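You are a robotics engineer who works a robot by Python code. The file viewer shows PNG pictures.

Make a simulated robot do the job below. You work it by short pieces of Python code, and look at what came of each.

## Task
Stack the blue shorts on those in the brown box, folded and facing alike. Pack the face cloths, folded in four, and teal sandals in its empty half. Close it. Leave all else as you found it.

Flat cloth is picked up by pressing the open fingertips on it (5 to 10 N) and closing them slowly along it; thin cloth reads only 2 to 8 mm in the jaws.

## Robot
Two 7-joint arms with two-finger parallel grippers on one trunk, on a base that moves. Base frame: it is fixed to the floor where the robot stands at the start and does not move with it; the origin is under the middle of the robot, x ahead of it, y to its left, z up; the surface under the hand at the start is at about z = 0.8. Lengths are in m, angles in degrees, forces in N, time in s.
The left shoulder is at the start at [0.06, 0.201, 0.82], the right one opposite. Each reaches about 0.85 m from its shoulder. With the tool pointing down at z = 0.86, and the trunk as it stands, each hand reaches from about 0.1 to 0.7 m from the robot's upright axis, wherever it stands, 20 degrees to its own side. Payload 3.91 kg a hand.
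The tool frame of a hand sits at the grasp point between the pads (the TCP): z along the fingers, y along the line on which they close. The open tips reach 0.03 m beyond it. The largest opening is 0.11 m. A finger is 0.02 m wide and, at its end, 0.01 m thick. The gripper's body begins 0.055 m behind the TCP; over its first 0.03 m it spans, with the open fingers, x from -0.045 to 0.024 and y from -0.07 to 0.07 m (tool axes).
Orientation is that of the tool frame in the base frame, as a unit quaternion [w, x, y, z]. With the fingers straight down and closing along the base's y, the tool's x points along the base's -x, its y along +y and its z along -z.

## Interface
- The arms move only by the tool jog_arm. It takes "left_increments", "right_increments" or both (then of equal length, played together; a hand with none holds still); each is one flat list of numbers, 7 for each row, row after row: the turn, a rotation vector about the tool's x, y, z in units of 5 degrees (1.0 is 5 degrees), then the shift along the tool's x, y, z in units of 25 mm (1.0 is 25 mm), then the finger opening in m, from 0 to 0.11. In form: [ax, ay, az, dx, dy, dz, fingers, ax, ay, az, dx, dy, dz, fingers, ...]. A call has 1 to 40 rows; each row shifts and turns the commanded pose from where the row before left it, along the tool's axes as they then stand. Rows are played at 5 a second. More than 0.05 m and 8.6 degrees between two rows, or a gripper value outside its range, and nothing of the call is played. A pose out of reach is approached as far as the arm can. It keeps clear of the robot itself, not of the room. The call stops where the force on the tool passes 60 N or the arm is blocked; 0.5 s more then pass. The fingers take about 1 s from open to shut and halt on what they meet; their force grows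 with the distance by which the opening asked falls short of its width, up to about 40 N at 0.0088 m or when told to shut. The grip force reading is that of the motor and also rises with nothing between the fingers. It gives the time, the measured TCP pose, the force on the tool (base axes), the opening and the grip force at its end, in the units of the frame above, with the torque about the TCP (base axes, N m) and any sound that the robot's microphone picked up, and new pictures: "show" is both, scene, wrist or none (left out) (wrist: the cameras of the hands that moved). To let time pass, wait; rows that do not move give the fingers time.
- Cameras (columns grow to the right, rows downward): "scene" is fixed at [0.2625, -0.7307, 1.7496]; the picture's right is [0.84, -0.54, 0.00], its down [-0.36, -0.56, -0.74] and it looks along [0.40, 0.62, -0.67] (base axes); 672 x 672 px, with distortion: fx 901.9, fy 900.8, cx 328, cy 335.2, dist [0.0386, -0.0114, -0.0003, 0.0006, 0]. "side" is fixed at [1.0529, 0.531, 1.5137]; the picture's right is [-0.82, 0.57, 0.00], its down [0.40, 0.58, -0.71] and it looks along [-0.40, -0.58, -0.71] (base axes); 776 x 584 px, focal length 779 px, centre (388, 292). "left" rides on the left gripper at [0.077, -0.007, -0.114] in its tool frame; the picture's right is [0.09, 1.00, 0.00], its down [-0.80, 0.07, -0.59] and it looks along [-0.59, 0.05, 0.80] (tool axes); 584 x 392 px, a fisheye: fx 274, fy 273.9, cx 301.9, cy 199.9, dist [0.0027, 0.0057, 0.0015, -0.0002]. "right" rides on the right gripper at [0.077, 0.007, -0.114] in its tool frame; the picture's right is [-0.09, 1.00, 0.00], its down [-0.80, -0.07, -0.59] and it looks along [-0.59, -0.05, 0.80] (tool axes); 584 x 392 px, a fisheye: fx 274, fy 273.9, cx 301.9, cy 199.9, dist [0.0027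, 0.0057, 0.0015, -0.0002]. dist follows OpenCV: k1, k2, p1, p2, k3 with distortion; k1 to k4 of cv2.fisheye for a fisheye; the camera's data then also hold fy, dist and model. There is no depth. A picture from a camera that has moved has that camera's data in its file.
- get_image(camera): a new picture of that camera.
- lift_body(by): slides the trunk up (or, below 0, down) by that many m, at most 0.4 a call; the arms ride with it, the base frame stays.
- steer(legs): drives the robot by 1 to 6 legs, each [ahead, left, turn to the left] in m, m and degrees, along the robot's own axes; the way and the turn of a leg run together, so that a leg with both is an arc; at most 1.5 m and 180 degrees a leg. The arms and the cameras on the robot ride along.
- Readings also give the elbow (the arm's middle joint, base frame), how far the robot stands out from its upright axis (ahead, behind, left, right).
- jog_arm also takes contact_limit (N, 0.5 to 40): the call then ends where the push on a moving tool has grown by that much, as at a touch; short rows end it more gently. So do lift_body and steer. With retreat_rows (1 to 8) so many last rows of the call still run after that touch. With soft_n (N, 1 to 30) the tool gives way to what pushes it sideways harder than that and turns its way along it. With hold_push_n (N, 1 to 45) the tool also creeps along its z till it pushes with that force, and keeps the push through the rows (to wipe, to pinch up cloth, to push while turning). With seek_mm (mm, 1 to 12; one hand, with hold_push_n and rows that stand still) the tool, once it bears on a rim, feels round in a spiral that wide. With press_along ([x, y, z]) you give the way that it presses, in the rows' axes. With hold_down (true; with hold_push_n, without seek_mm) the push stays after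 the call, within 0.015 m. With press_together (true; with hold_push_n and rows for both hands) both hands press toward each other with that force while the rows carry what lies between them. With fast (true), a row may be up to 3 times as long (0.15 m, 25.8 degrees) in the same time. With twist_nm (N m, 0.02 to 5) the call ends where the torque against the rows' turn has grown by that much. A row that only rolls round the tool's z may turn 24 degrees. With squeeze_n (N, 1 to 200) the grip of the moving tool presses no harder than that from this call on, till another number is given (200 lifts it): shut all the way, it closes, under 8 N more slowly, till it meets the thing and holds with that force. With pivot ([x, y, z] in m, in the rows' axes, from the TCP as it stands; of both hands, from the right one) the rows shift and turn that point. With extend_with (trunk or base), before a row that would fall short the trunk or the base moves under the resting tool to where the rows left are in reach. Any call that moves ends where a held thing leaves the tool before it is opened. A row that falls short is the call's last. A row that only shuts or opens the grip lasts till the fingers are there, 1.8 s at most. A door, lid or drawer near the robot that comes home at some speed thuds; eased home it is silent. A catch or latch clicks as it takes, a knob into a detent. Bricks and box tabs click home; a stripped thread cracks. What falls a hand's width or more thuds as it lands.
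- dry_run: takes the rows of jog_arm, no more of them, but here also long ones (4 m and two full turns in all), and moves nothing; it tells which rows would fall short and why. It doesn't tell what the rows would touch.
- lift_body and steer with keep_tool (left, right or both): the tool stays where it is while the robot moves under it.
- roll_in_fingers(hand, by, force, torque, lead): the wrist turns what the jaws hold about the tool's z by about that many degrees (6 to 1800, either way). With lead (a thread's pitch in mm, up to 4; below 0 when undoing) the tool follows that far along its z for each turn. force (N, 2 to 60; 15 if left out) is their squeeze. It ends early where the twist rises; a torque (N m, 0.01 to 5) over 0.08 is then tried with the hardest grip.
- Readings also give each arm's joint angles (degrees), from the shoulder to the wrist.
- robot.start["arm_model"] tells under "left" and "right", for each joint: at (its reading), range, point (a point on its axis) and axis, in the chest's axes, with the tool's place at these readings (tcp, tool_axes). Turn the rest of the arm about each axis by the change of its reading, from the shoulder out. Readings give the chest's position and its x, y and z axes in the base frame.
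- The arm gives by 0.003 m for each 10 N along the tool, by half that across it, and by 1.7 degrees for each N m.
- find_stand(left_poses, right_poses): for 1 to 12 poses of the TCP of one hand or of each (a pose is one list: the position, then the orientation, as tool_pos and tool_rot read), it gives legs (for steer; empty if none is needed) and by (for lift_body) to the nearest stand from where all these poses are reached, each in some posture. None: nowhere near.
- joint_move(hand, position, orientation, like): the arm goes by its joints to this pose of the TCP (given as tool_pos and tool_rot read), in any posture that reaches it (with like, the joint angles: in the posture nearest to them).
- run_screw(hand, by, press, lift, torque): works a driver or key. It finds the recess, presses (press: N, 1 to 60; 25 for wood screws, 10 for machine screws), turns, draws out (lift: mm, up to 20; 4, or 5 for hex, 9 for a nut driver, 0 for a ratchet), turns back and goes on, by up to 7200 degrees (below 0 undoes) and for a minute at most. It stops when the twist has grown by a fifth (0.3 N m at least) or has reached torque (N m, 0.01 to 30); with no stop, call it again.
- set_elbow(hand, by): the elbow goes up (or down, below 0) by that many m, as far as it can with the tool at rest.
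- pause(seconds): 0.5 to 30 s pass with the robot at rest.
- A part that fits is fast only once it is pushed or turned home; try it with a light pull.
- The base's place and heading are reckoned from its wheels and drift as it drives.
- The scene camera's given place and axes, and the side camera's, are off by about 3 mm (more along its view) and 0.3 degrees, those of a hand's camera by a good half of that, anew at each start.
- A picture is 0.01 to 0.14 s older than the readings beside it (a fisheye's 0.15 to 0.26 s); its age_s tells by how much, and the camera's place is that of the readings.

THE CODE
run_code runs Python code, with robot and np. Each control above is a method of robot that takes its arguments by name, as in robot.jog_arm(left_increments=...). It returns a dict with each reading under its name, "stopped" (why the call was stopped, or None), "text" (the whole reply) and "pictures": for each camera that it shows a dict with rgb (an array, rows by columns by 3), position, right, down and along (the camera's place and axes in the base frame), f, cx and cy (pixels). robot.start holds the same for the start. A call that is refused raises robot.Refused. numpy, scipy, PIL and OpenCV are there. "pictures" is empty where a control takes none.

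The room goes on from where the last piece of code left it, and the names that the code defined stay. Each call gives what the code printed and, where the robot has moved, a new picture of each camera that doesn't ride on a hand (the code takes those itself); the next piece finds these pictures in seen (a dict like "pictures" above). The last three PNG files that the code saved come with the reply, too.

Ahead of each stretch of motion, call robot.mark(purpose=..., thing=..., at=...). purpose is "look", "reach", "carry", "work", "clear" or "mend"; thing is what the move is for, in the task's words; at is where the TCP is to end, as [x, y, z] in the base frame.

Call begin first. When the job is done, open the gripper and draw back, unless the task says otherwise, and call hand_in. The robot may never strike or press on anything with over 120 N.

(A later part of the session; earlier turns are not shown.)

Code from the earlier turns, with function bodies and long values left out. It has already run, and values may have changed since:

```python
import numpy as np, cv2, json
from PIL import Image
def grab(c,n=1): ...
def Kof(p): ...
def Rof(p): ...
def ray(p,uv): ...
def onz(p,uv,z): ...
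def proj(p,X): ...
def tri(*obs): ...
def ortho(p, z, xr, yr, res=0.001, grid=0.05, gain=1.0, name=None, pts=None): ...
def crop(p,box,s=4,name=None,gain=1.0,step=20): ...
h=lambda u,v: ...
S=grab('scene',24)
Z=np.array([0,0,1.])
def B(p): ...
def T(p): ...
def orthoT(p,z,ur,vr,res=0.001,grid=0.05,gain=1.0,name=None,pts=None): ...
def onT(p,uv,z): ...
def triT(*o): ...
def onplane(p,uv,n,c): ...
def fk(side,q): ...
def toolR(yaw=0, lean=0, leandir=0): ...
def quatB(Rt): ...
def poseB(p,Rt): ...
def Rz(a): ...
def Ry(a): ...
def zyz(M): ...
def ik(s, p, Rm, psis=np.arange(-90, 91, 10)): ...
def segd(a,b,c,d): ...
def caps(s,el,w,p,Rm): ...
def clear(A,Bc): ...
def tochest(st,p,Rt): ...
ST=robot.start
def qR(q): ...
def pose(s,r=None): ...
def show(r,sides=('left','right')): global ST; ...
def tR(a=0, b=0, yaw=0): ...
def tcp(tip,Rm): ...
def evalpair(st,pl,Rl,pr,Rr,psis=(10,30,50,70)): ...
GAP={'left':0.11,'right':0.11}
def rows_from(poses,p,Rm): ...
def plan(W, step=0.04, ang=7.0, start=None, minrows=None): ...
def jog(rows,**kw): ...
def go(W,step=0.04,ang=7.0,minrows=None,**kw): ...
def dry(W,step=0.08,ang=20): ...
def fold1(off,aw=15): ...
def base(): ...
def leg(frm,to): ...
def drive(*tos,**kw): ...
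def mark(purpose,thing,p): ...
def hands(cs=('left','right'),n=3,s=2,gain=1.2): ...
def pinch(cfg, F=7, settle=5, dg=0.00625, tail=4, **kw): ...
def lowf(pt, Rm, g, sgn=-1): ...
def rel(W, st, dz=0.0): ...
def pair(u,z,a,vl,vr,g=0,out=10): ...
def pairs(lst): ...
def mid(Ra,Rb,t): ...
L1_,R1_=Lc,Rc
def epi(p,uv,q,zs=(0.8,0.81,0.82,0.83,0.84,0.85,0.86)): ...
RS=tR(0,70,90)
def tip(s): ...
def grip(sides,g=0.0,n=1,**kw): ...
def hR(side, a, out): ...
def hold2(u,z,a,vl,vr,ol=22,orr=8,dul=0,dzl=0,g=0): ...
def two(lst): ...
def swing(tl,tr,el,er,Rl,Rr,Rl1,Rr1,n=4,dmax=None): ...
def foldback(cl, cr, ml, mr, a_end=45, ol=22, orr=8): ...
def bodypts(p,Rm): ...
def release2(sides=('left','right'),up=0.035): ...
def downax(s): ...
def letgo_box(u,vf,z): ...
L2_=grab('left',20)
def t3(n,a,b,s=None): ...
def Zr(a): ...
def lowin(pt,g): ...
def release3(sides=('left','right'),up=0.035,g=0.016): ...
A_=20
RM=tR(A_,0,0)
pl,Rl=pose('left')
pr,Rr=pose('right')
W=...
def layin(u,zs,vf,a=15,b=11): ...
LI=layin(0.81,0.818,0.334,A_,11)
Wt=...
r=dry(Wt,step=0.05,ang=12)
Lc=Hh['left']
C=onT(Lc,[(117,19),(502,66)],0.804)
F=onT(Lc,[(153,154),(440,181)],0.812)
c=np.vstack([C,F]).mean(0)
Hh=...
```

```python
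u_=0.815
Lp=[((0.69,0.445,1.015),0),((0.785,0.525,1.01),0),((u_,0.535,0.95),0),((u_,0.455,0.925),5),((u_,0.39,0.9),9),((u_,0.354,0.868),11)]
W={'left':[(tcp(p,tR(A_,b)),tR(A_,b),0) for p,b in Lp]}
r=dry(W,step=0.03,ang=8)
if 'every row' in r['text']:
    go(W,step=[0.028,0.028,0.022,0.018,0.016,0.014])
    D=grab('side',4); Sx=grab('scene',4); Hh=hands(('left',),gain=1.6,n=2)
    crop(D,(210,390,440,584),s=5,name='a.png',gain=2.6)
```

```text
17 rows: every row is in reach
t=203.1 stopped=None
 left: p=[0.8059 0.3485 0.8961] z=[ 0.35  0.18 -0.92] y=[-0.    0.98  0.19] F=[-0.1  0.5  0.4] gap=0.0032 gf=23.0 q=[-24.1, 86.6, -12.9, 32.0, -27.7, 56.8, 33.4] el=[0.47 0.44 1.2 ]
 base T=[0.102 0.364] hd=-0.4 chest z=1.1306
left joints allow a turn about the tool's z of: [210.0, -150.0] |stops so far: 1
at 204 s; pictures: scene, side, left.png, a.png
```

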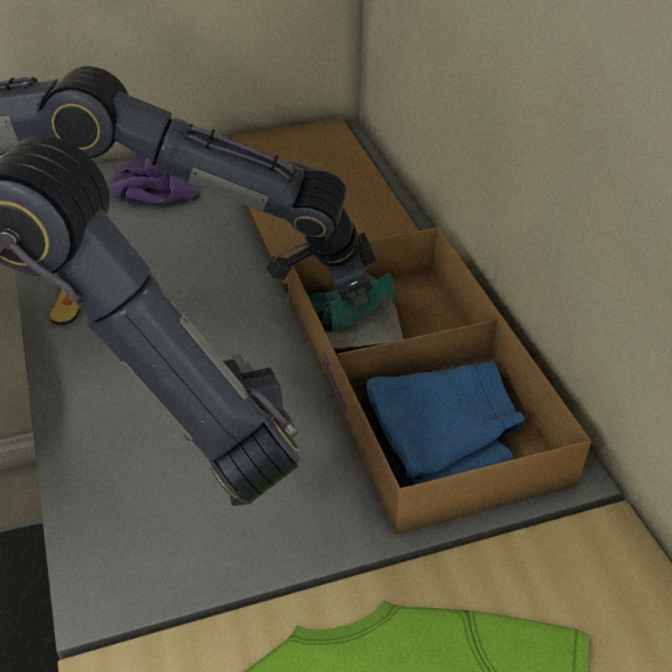

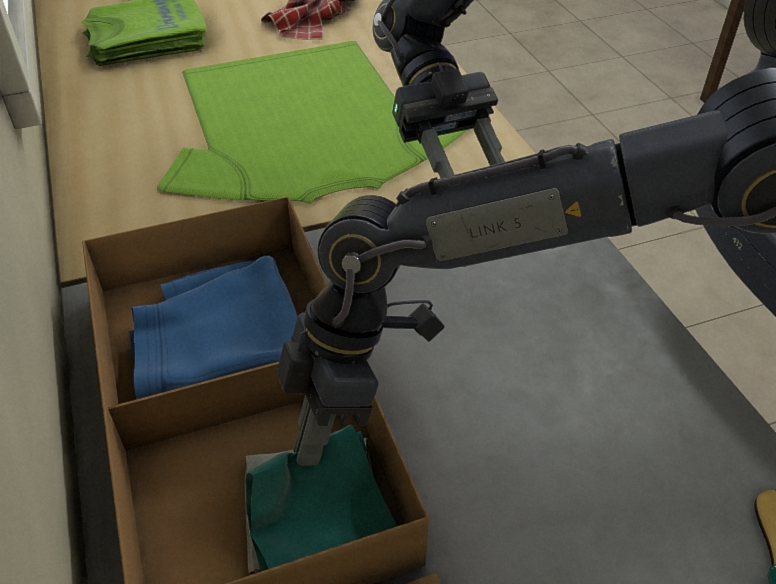

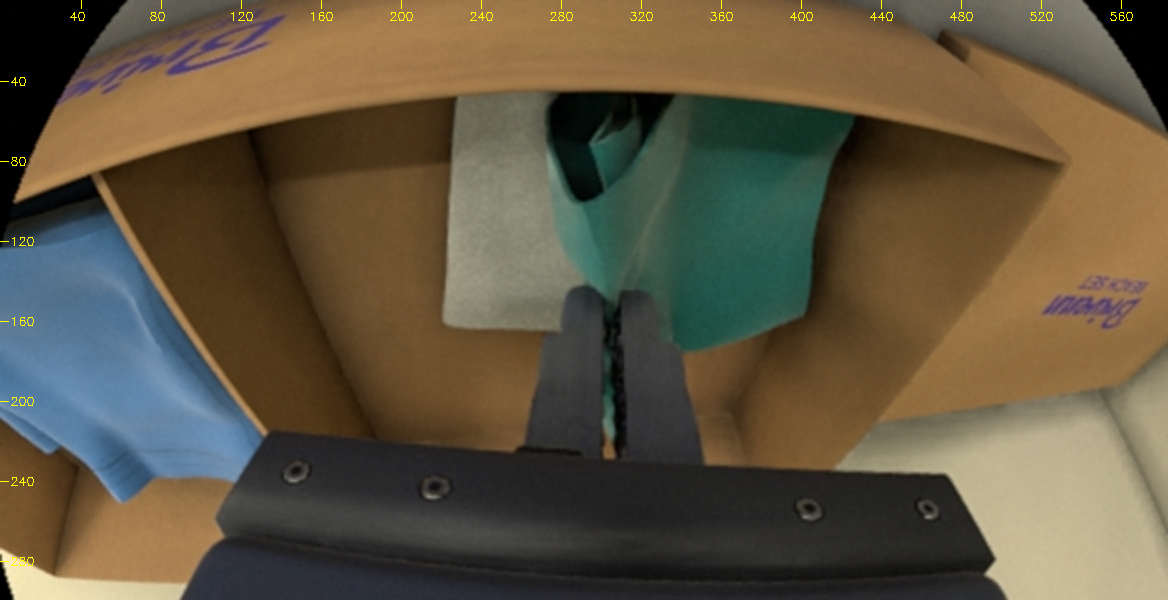

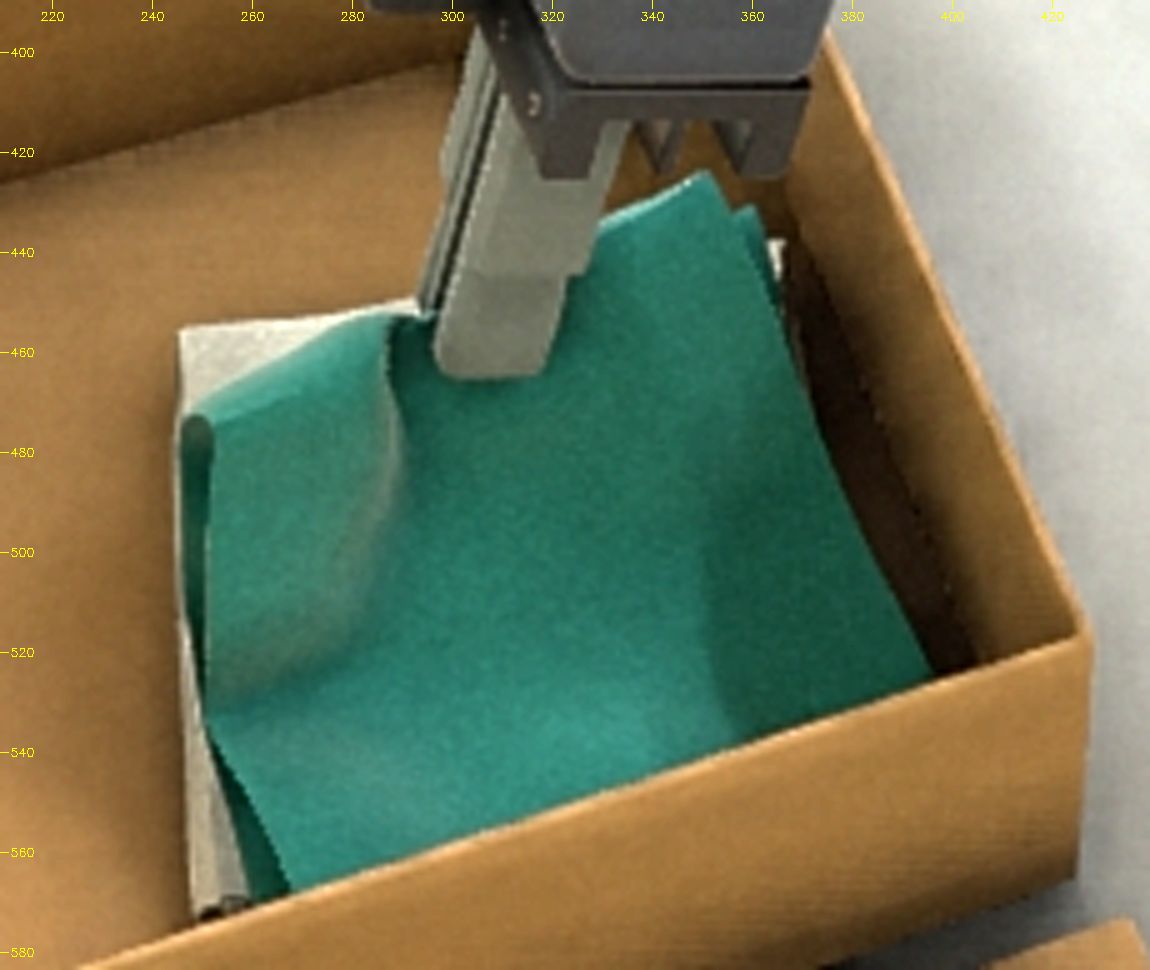

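```python
Re=tR(A_,11)
go({'left':[(tcp((0.813,0.34,0.848),Re),Re,0),(tcp((0.812,0.331,0.832),Re),Re,0)]},step=0.01)
def letgo_box(s,u,vf,z,a):
    GAP[s]=0.004; Rv=tR(a,6); Re=tR(a,11)
    return {s:[(tcp((u,vf-0.008,z+0.002),Re),Re,0.022),(tcp((u,vf-0.018,z+0.002),Rv),Rv,0.038),(tcp((u,vf-0.038,z+0.002),Rv),Rv,0.04),(tcp((u-0.002,vf-0.045,z+0.04),Rv),Rv,0.04),(tcp((u-0.01,vf-0.04,0.92),Rv),Rv,0.04)]}
W=letgo_box('left',0.812,0.331,0.832,A_)
mark('clear','teal face cloth',W['left'][-1][0])
go(W,step=[0.005,0.005,0.008,0.018,0.025],ang=4)
D=grab('side',6); Sx=grab('scene',6); Hh=hands(('left',),gain=1.6,n=4)
crop(D,(210,390,440,584),s=5,name='a.png',gain=2.6); crop(Sx,(290,260,420,360),s=8,name='b.png',gain=2.4);
```

```text
t=205.0 stopped=None
 left: p=[0.8019 0.3253 0.8591] z=[ 0.34  0.18 -0.92] y=[-0.    0.98  0.19] F=[0.  0.3 0.6] gap=0.0032 gf=22.4 q=[-24.2, 94.2, -12.9, 23.8, -27.3, 58.8, 34.3] el=[0.47 0.42 1.16]
 base T=[0.102 0.364] hd=-0.4 chest z=1.1306
left joints allow a turn about the tool's z of: [210.0, -140.0] |stops so far: 1
t=207.5 stopped=None
 left: p=[0.7906 0.2878 0.9486] z=[ 0.35  0.1  -0.93] y=[0.01 0.99 0.11] F=[0.3 0.3 0.5] gap=0.0383 gf=0.0 q=[-28.9, 84.1, -10.5, 29.7, -24.8, 61.5, 34.9] el=[0.45 0.42 1.22]
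 base T=[0.102 0.364] hd=-0.4 chest z=1.1305
left joints allow a turn about the tool's z of: [210.0, -140.0] |stops so far: 1
at 207 s; pictures: scene, side, left.png, a.png, b.png
```

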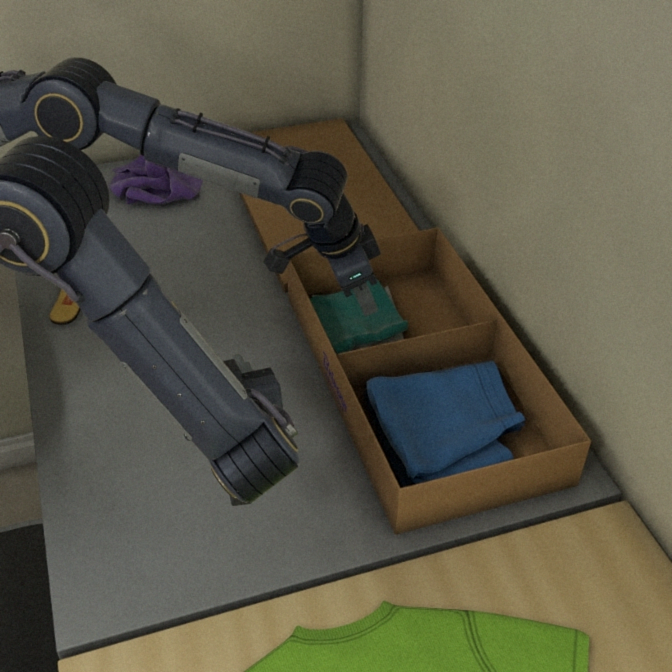

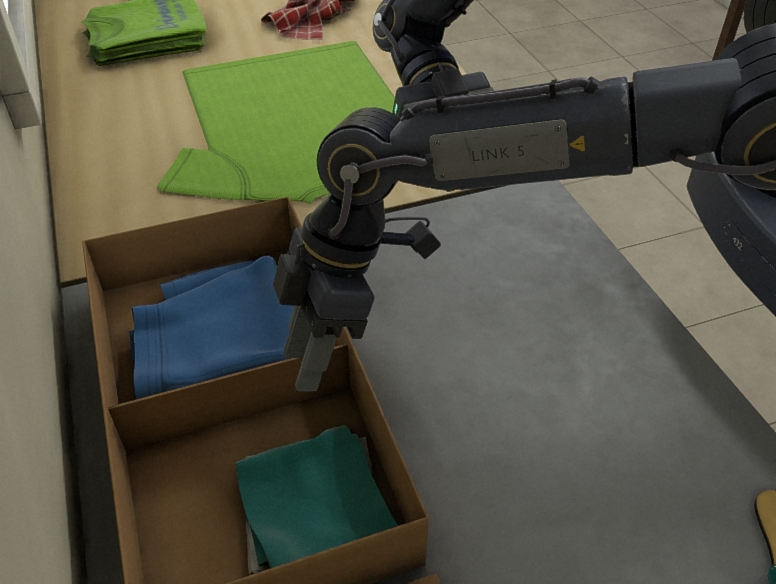

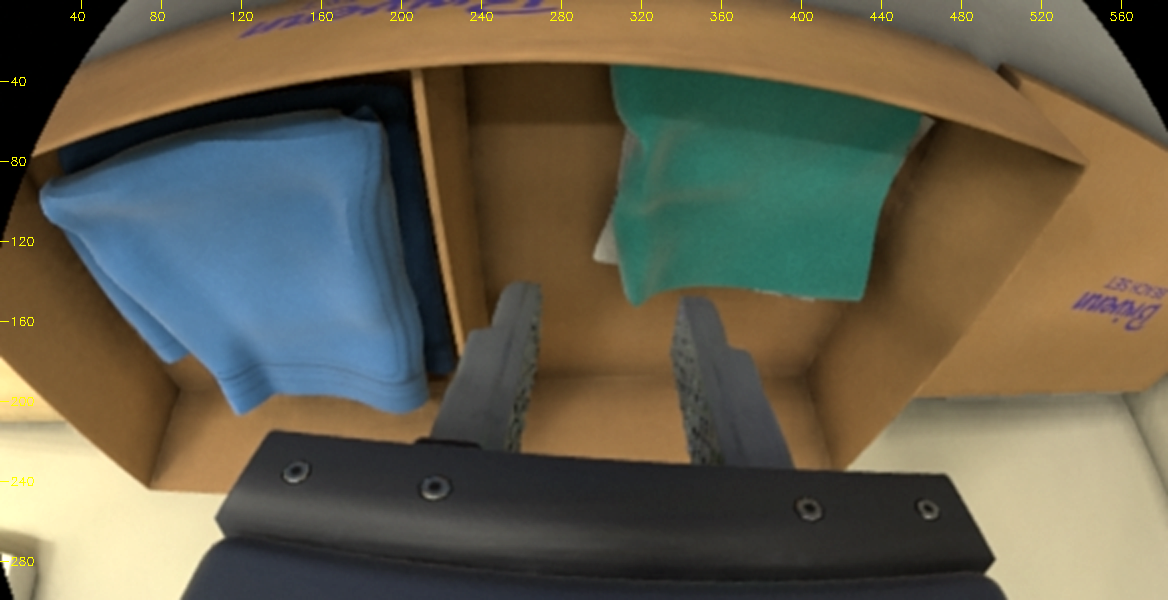

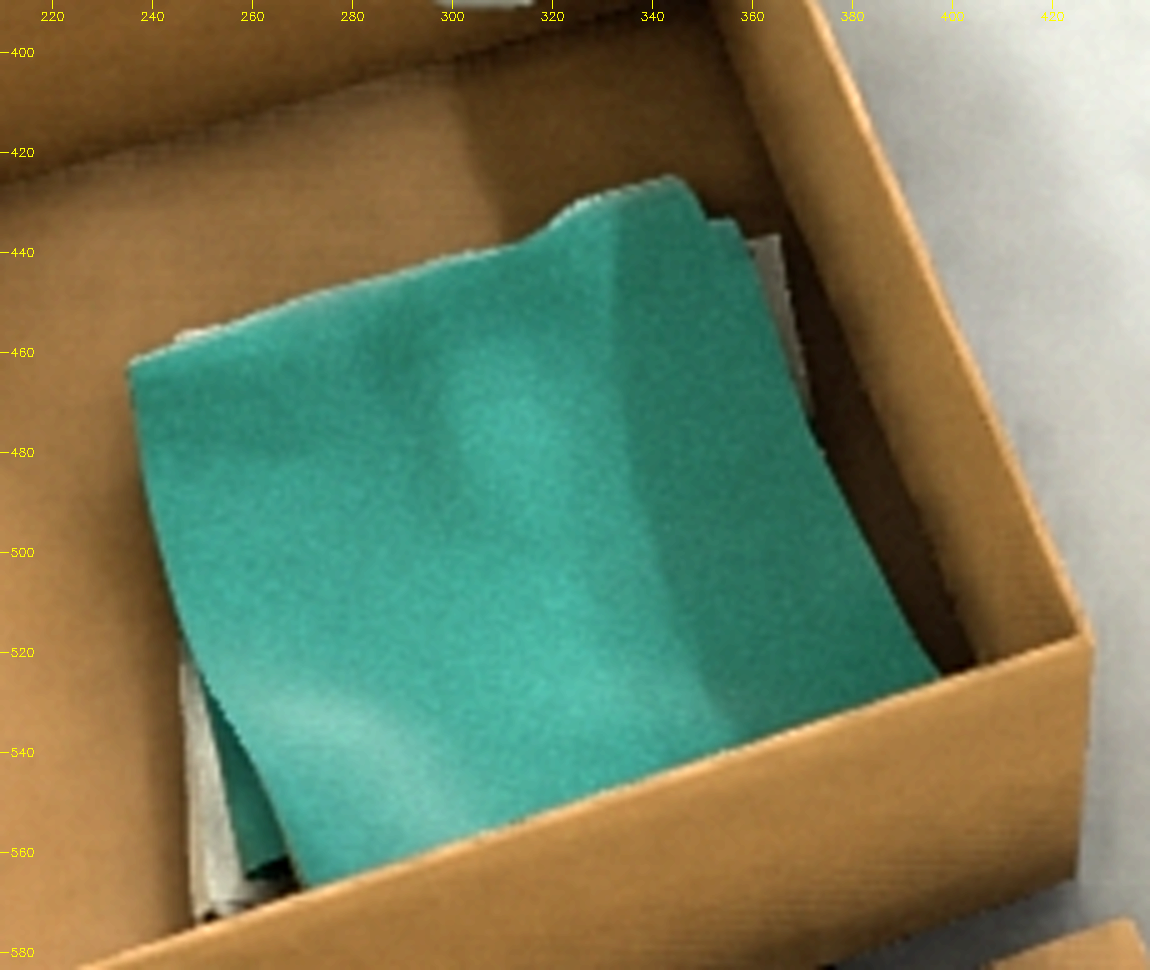

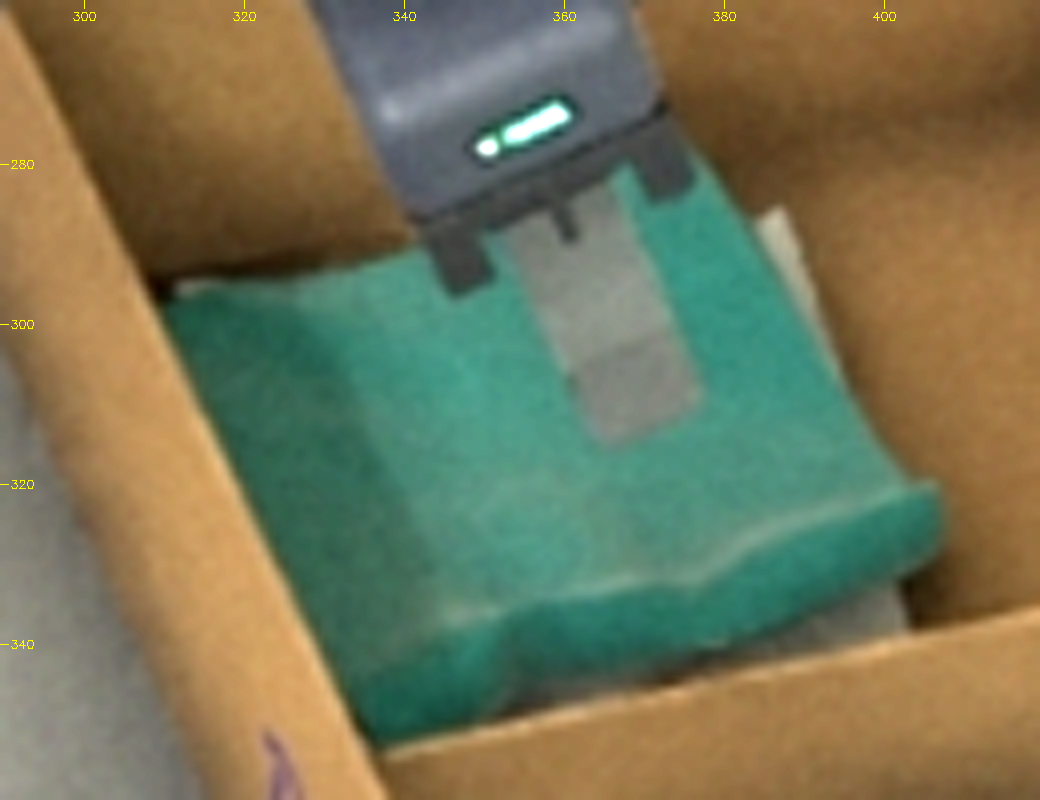

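```python
print('P1',triT((L2_,(438,179)),(L1_,(512,135)),(S,(205,168))),onT(L2_,(438,179),0.801))
orthoT(L2_,0.801,(0.48,0.76),(0.76,1.04),res=0.0003,name='o1.png',gain=2.2,grid=0.02);
print('wall',onT(L2_,[(472,205),(500,140),(530,40)],0.8))
```

```text
P1 (array([0.6911, 0.912 , 0.7963]), [0.0031, 0.0036, 0.0055]) [0.6865 0.9053 0.801 ]
wall [[0.7274 0.9927 0.8   ]
 [0.6079 0.9909 0.8   ]
 [0.4539 0.9886 0.8   ]]
at 207 s; pictures: o1.png
```

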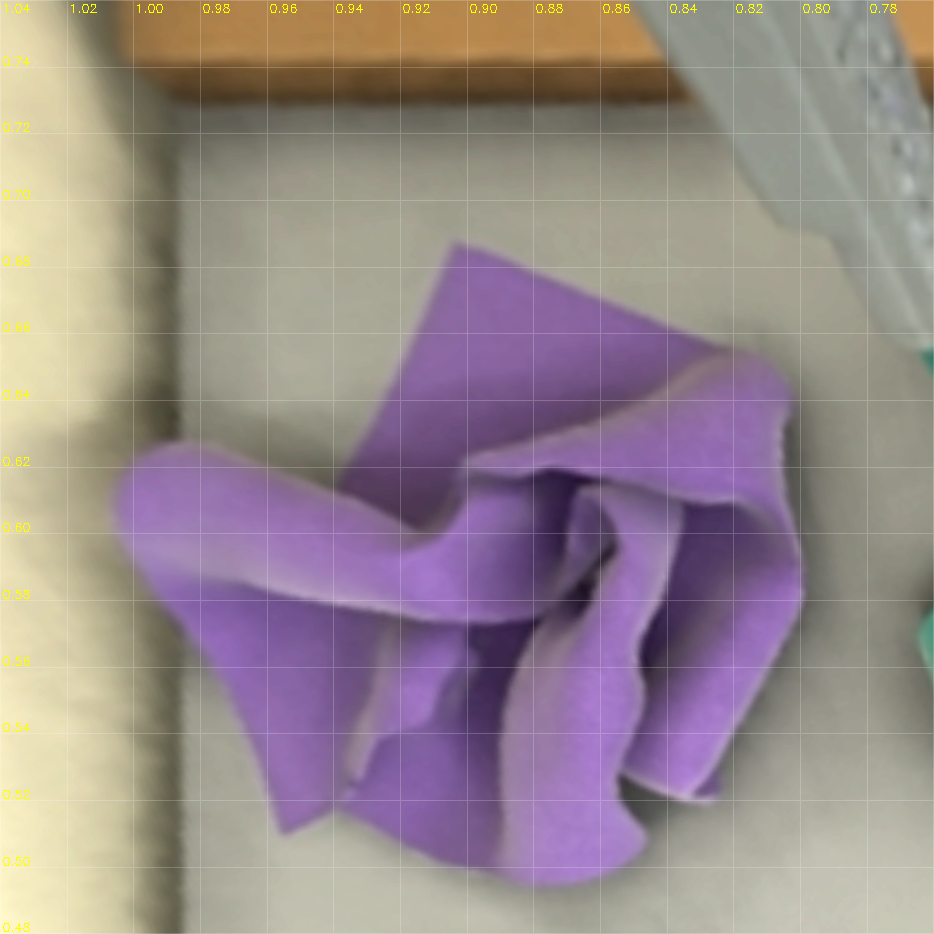

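```python
RP=tR(0,0,112); dg_=np.array((-0.927,-0.375,0)); P1=np.array((0.687,0.904,0.8))
pl,Rl=pose('left')
c=P1+dg_*0.021
W={'left':[((0.76,0.42,0.985),mid(Rl,RP,0.2),0.036),((0.69,0.76,0.97),mid(Rl,RP,0.8),0.03),(tcp(c+Z*0.09,RP),RP,0.026),(tcp(c+Z*0.04,RP),RP,0.026)]}
print(bodypts(*W['left'][-1][:2])[:,1].max())
r=dry(W,step=0.04,ang=8)
if 'every row' in r['text']:
    mark('reach','purple face cloth',tcp(c,RP))
    go(W,step=[0.04,0.042,0.03,0.02],ang=8); Hh=hands(('left',),gain=1.5,n=4)
    orthoT(Hh['left'],0.801,(0.58,0.76),(0.8,1.0),res=0.0003,name='o1.png',gain=1.8,grid=0.02,pts=[P1])
```

```text
0.9640707349946194
18 rows: every row is in reach
t=212.5 stopped=None
 left: p=[0.6665 0.8952 0.8678] z=[-0.  0. -1.] y=[-0.93 -0.37  0.  ] F=[ 0.3 -0.1  0.3] gap=0.0265 gf=0.0 q=[25.8, 65.3, -23.4, 42.2, 5.1, 62.9, 76.6] el=[0.44 0.73 1.22]
 base T=[0.102 0.364] hd=-0.4 chest z=1.1301
left joints allow a turn about the tool's z of: [260.0, -100.0] |stops so far: 1
at 213 s; pictures: scene, side, left.png, o1.png
```

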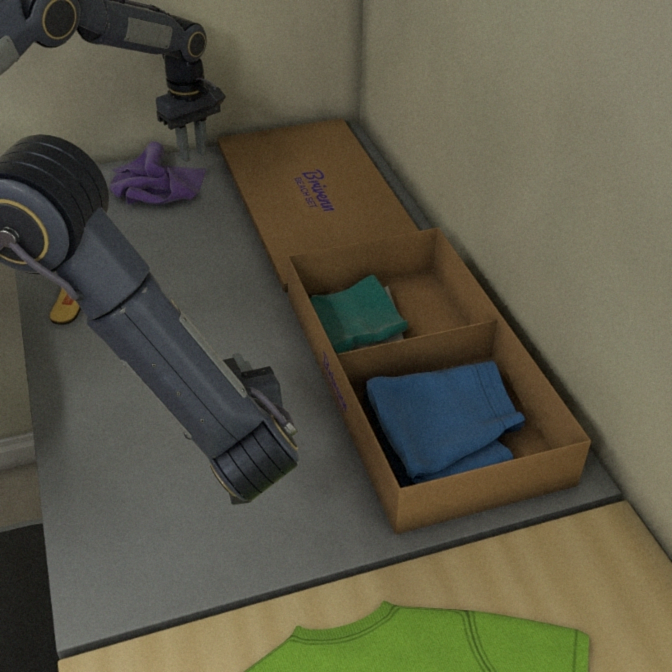

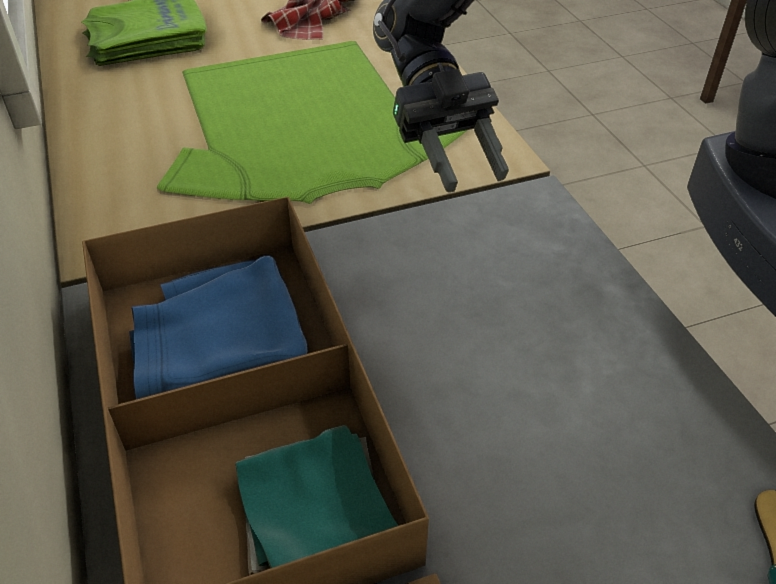

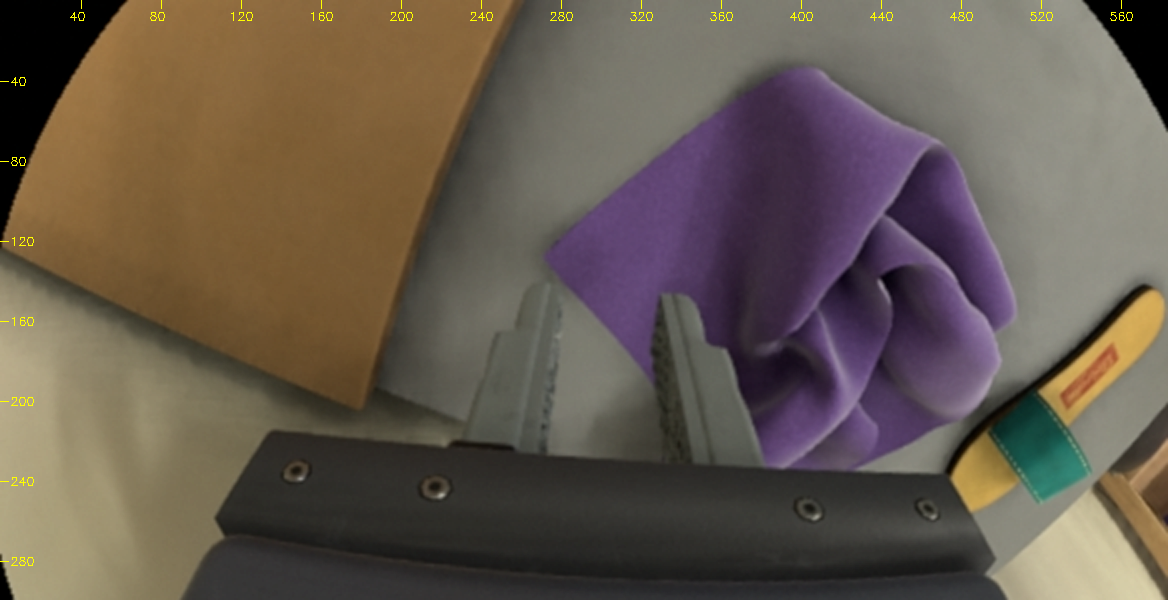

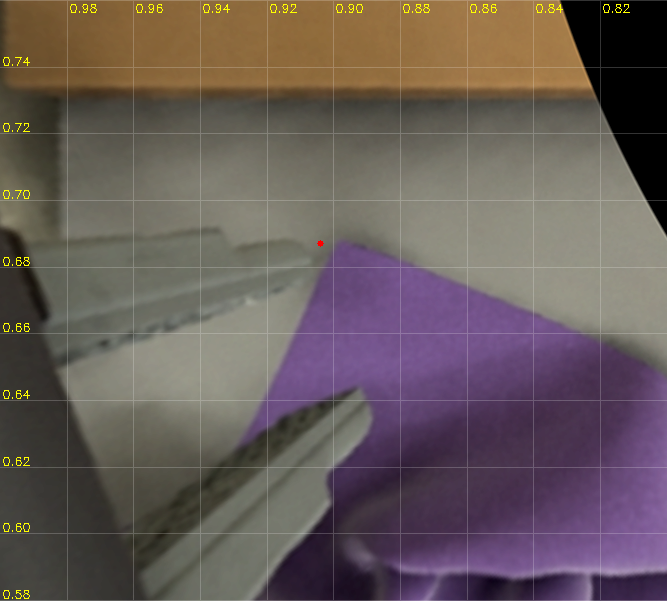

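```python
L4_=Hh['left']
P1=onT(L4_,(271.5,128),0.801); print(P1); c=P1+dg_*0.021; c[2]=0.806
go({'left':[(tcp(c,RP),RP,0.026)]},step=0.016)
pinch({'left':(0,0,0)},F=6,settle=5,dg=0.005,tail=3)
if ST['left_finger_gap']>0.0012:
    RH=hR('left',0,0); pl,Rl=pose('left'); pr,Rr=pose('right')
    W={'left':[(tcp((0.655,0.88,0.88),RP),RP,0),(tcp((0.62,0.84,1.04),mid(RP,RH,0.2)),mid(RP,RH,0.2),0),(tcp((0.595,0.73,1.17),mid(RP,RH,0.5)),mid(RP,RH,0.5),0),(tcp((0.575,0.52,1.2),mid(RP,RH,0.85)),mid(RP,RH,0.85),0),(tcp((0.565,0.42,1.2),RH),RH,0)]}
    r=dry(W)
    if 'every row' in r['text']:
        mark('work','purple face cloth',W['left'][-1][0])
        go(W,step=[0.022,0.033,0.033,0.03,0.018]); robot.pause(seconds=1.5)
        D=grab('side',3); Sx=grab('scene',3); Hh=hands(gain=1.4)
```

```text
[0.6877 0.8982 0.801 ]
t=213.5 stopped=None
 left: p=[0.668  0.8909 0.8361] z=[ 0. -0. -1.] y=[-0.93 -0.37  0.  ] F=[ 0.3 -0.   0.2] gap=0.0265 gf=0.1 q=[26.7, 68.7, -22.9, 41.2, 5.6, 60.3, 76.7] el=[0.44 0.74 1.2 ]
 base T=[0.102 0.364] hd=-0.4 chest z=1.1301
left joints allow a turn about the tool's z of: [260.0, -100.0] |stops so far: 1
t=218.4 stopped=None
 left: p=[0.669  0.8914 0.8314] z=[ 0.   -0.01 -1.  ] y=[-0.93 -0.38 -0.  ] F=[ 0.3 -1.5  6.8] gap=0.0022 gf=21.4 q=[27.2, 69.6, -22.7, 40.0, 5.9, 60.5, 76.9] el=[0.44 0.74 1.19]
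 base T=[0.102 0.364] hd=-0.4 chest z=1.1302
left joints allow a turn about the tool's z of: [260.0, -100.0] |stops so far: 1
10 rows: every row is in reach
t=224.9 stopped=None
 left: p=[0.5644 0.4187 1.2255] z=[-0.    0.01 -1.  ] y=[-1.  0.  0.] F=[ 0.2 -0.  -0.2] gap=0.0022 gf=21.1 q=[-40.3, 29.0, -15.6, 73.2, -10.6, 87.9, 117.5] el=[0.29 0.56 1.44]
 base T=[0.102 0.364] hd=-0.4 chest z=1.1301
left joints allow a turn about the tool's z of: [310.0, -60.0] |stops so far: 1
at 228 s; pictures: scene, side, left.png, right.png
```

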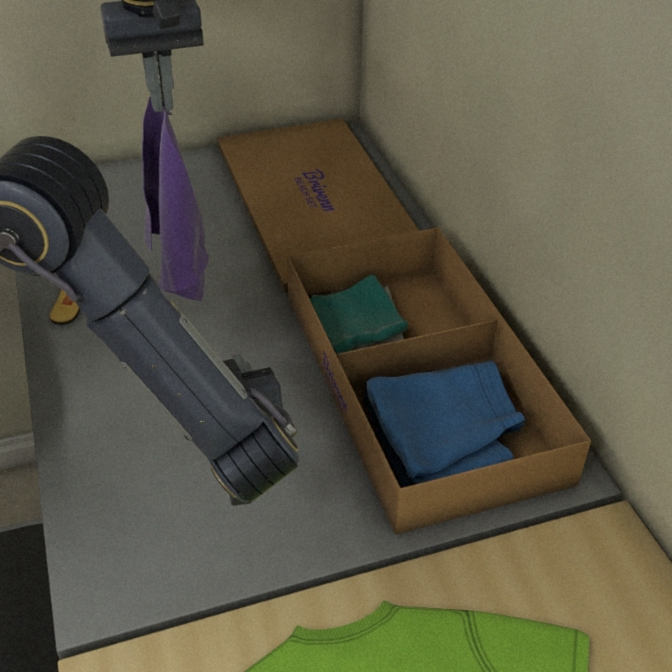

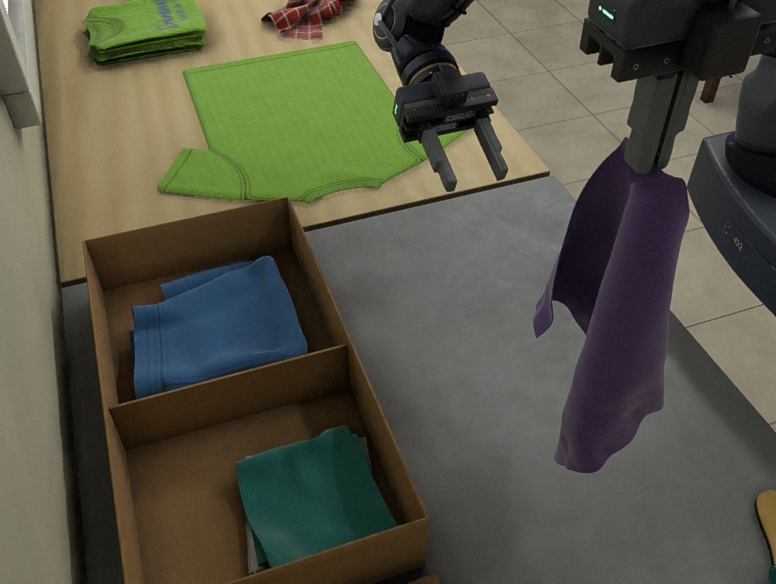

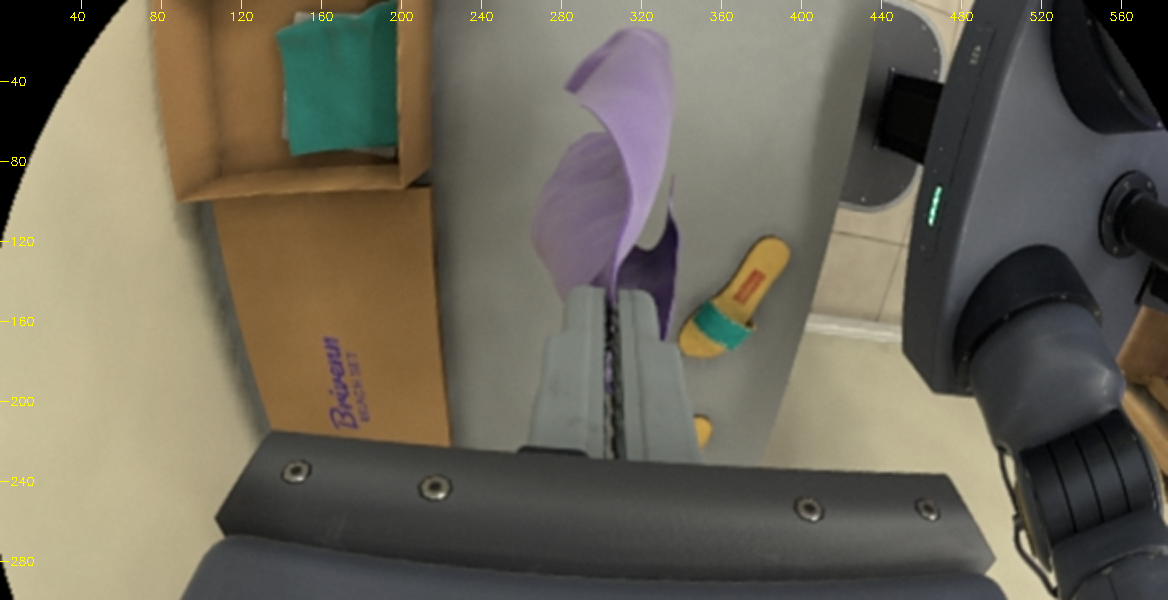

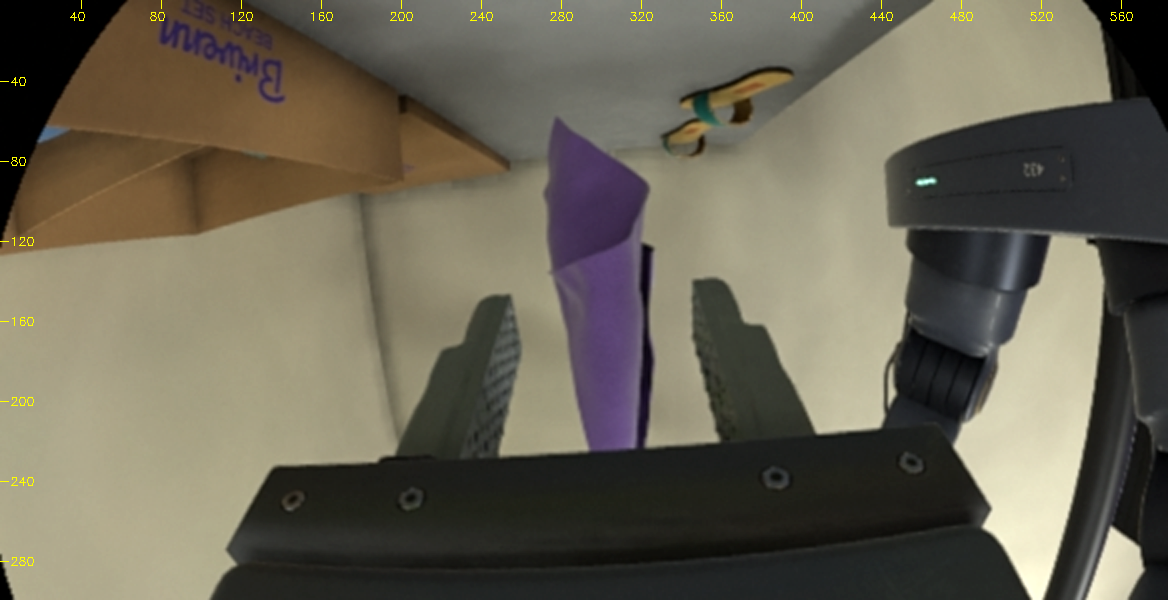

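```python
import time, inspect
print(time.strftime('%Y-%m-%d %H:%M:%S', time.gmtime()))
print(pose('left'), pose('right'), base())
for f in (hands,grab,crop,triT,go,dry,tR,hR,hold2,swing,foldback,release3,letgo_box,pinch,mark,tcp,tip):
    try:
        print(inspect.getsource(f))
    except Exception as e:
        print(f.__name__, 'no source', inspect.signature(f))
Hh=hands(['left','right'],'h',1.0)
```

```text
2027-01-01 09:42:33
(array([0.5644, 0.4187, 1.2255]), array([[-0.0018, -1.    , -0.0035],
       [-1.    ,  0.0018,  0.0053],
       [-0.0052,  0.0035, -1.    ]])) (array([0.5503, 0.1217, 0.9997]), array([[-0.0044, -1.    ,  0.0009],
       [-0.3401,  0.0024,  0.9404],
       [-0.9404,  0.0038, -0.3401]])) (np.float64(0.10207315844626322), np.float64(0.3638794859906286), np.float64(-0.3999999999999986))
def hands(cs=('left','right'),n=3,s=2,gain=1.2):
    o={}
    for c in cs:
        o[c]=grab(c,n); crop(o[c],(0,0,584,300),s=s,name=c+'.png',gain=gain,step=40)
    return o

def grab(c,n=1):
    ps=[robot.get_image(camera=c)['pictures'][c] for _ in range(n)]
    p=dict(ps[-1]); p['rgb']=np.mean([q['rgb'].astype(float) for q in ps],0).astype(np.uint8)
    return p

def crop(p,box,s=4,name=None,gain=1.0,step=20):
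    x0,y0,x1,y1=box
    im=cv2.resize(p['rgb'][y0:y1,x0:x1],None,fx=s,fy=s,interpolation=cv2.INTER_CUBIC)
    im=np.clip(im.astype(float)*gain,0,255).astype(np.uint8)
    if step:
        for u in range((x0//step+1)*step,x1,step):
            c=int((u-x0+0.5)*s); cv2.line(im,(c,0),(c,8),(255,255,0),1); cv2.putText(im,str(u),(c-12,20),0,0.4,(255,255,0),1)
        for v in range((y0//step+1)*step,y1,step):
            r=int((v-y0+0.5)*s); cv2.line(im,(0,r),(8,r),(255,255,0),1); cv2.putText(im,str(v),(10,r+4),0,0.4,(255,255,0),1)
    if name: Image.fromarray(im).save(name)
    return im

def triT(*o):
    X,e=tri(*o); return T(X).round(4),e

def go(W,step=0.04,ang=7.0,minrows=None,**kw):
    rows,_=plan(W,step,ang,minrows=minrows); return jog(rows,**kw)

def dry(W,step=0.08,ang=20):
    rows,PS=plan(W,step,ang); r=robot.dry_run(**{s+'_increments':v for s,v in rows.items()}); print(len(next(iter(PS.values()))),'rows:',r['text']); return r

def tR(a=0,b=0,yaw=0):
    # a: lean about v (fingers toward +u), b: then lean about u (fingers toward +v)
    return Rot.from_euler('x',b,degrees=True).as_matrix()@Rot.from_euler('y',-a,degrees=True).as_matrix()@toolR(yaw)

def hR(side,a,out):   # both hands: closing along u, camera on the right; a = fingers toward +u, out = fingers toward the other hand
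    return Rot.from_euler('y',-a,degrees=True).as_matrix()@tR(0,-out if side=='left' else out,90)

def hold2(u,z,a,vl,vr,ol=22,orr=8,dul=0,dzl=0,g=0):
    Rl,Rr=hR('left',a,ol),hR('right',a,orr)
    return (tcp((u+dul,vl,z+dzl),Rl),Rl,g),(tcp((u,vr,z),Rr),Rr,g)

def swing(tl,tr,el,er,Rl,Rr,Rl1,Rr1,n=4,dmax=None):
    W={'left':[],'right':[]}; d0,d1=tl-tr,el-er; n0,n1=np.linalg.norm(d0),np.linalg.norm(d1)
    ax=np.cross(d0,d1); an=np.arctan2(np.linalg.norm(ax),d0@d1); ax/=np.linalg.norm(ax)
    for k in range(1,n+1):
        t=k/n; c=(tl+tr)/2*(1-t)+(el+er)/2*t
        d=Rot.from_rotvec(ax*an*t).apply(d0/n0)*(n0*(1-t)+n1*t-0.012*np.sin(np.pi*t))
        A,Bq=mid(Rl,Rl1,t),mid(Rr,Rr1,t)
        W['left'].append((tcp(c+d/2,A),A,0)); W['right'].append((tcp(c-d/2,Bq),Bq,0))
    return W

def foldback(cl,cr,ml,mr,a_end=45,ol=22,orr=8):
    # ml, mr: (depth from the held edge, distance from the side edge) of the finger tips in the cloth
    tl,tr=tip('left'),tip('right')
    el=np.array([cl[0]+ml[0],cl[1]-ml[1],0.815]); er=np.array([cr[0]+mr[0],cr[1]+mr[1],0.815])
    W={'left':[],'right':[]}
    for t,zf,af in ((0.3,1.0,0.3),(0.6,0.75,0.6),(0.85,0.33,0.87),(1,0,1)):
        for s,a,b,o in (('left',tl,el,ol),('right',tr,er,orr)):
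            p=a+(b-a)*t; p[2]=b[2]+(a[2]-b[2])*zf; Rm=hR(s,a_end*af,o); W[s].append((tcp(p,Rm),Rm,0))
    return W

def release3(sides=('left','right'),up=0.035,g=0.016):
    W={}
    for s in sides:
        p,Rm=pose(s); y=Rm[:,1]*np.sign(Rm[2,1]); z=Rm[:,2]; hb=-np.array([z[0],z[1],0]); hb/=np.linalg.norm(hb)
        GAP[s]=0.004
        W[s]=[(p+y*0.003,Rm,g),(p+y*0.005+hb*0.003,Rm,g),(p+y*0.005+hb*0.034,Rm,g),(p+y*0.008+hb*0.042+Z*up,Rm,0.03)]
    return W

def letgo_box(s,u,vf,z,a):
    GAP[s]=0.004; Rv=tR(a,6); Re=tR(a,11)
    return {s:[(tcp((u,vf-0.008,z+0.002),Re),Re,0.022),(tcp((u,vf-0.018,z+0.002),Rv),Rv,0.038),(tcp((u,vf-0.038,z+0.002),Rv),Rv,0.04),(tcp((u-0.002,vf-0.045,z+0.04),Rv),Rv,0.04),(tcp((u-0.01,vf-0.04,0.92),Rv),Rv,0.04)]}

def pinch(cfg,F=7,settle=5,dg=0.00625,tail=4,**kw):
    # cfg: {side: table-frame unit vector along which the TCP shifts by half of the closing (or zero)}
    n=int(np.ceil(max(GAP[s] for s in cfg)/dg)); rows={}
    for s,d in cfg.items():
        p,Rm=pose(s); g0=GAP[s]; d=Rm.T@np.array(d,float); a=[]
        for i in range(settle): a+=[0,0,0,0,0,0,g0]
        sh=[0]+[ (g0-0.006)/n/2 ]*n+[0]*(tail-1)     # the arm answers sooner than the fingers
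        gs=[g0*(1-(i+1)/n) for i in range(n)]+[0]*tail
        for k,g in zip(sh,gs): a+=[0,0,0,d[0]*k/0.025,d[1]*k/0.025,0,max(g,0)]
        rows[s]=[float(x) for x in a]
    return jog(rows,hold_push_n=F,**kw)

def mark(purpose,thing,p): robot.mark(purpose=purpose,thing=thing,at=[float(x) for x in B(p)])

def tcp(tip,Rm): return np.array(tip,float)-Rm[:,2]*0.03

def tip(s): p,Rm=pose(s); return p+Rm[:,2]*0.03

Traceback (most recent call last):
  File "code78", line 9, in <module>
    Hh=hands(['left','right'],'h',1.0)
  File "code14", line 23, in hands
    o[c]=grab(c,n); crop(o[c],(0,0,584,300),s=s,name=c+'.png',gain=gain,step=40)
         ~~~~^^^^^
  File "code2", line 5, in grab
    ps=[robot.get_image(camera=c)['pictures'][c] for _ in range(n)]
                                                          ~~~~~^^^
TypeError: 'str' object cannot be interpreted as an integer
at 228 s; pictures: none, as the robot has not moved
```

```python
Hh=hands(('left','right'),3,2,1.3)
Lc,Rc=Hh['left'],Hh['right']
Sx=grab('scene',3); D=grab('side',3)
a=crop(Sx,(80,130,300,440),s=3,gain=1.2); b=crop(D,(440,150,660,460),s=3,gain=1.2)
Image.fromarray(np.hstack([a,b])).save('fix.png')
print(tip('left'),tip('right'))
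```

```text
[0.5643 0.4188 1.1955] [0.5503 0.15   0.9895]
at 229 s; pictures: left.png, right.png, fix.png
```

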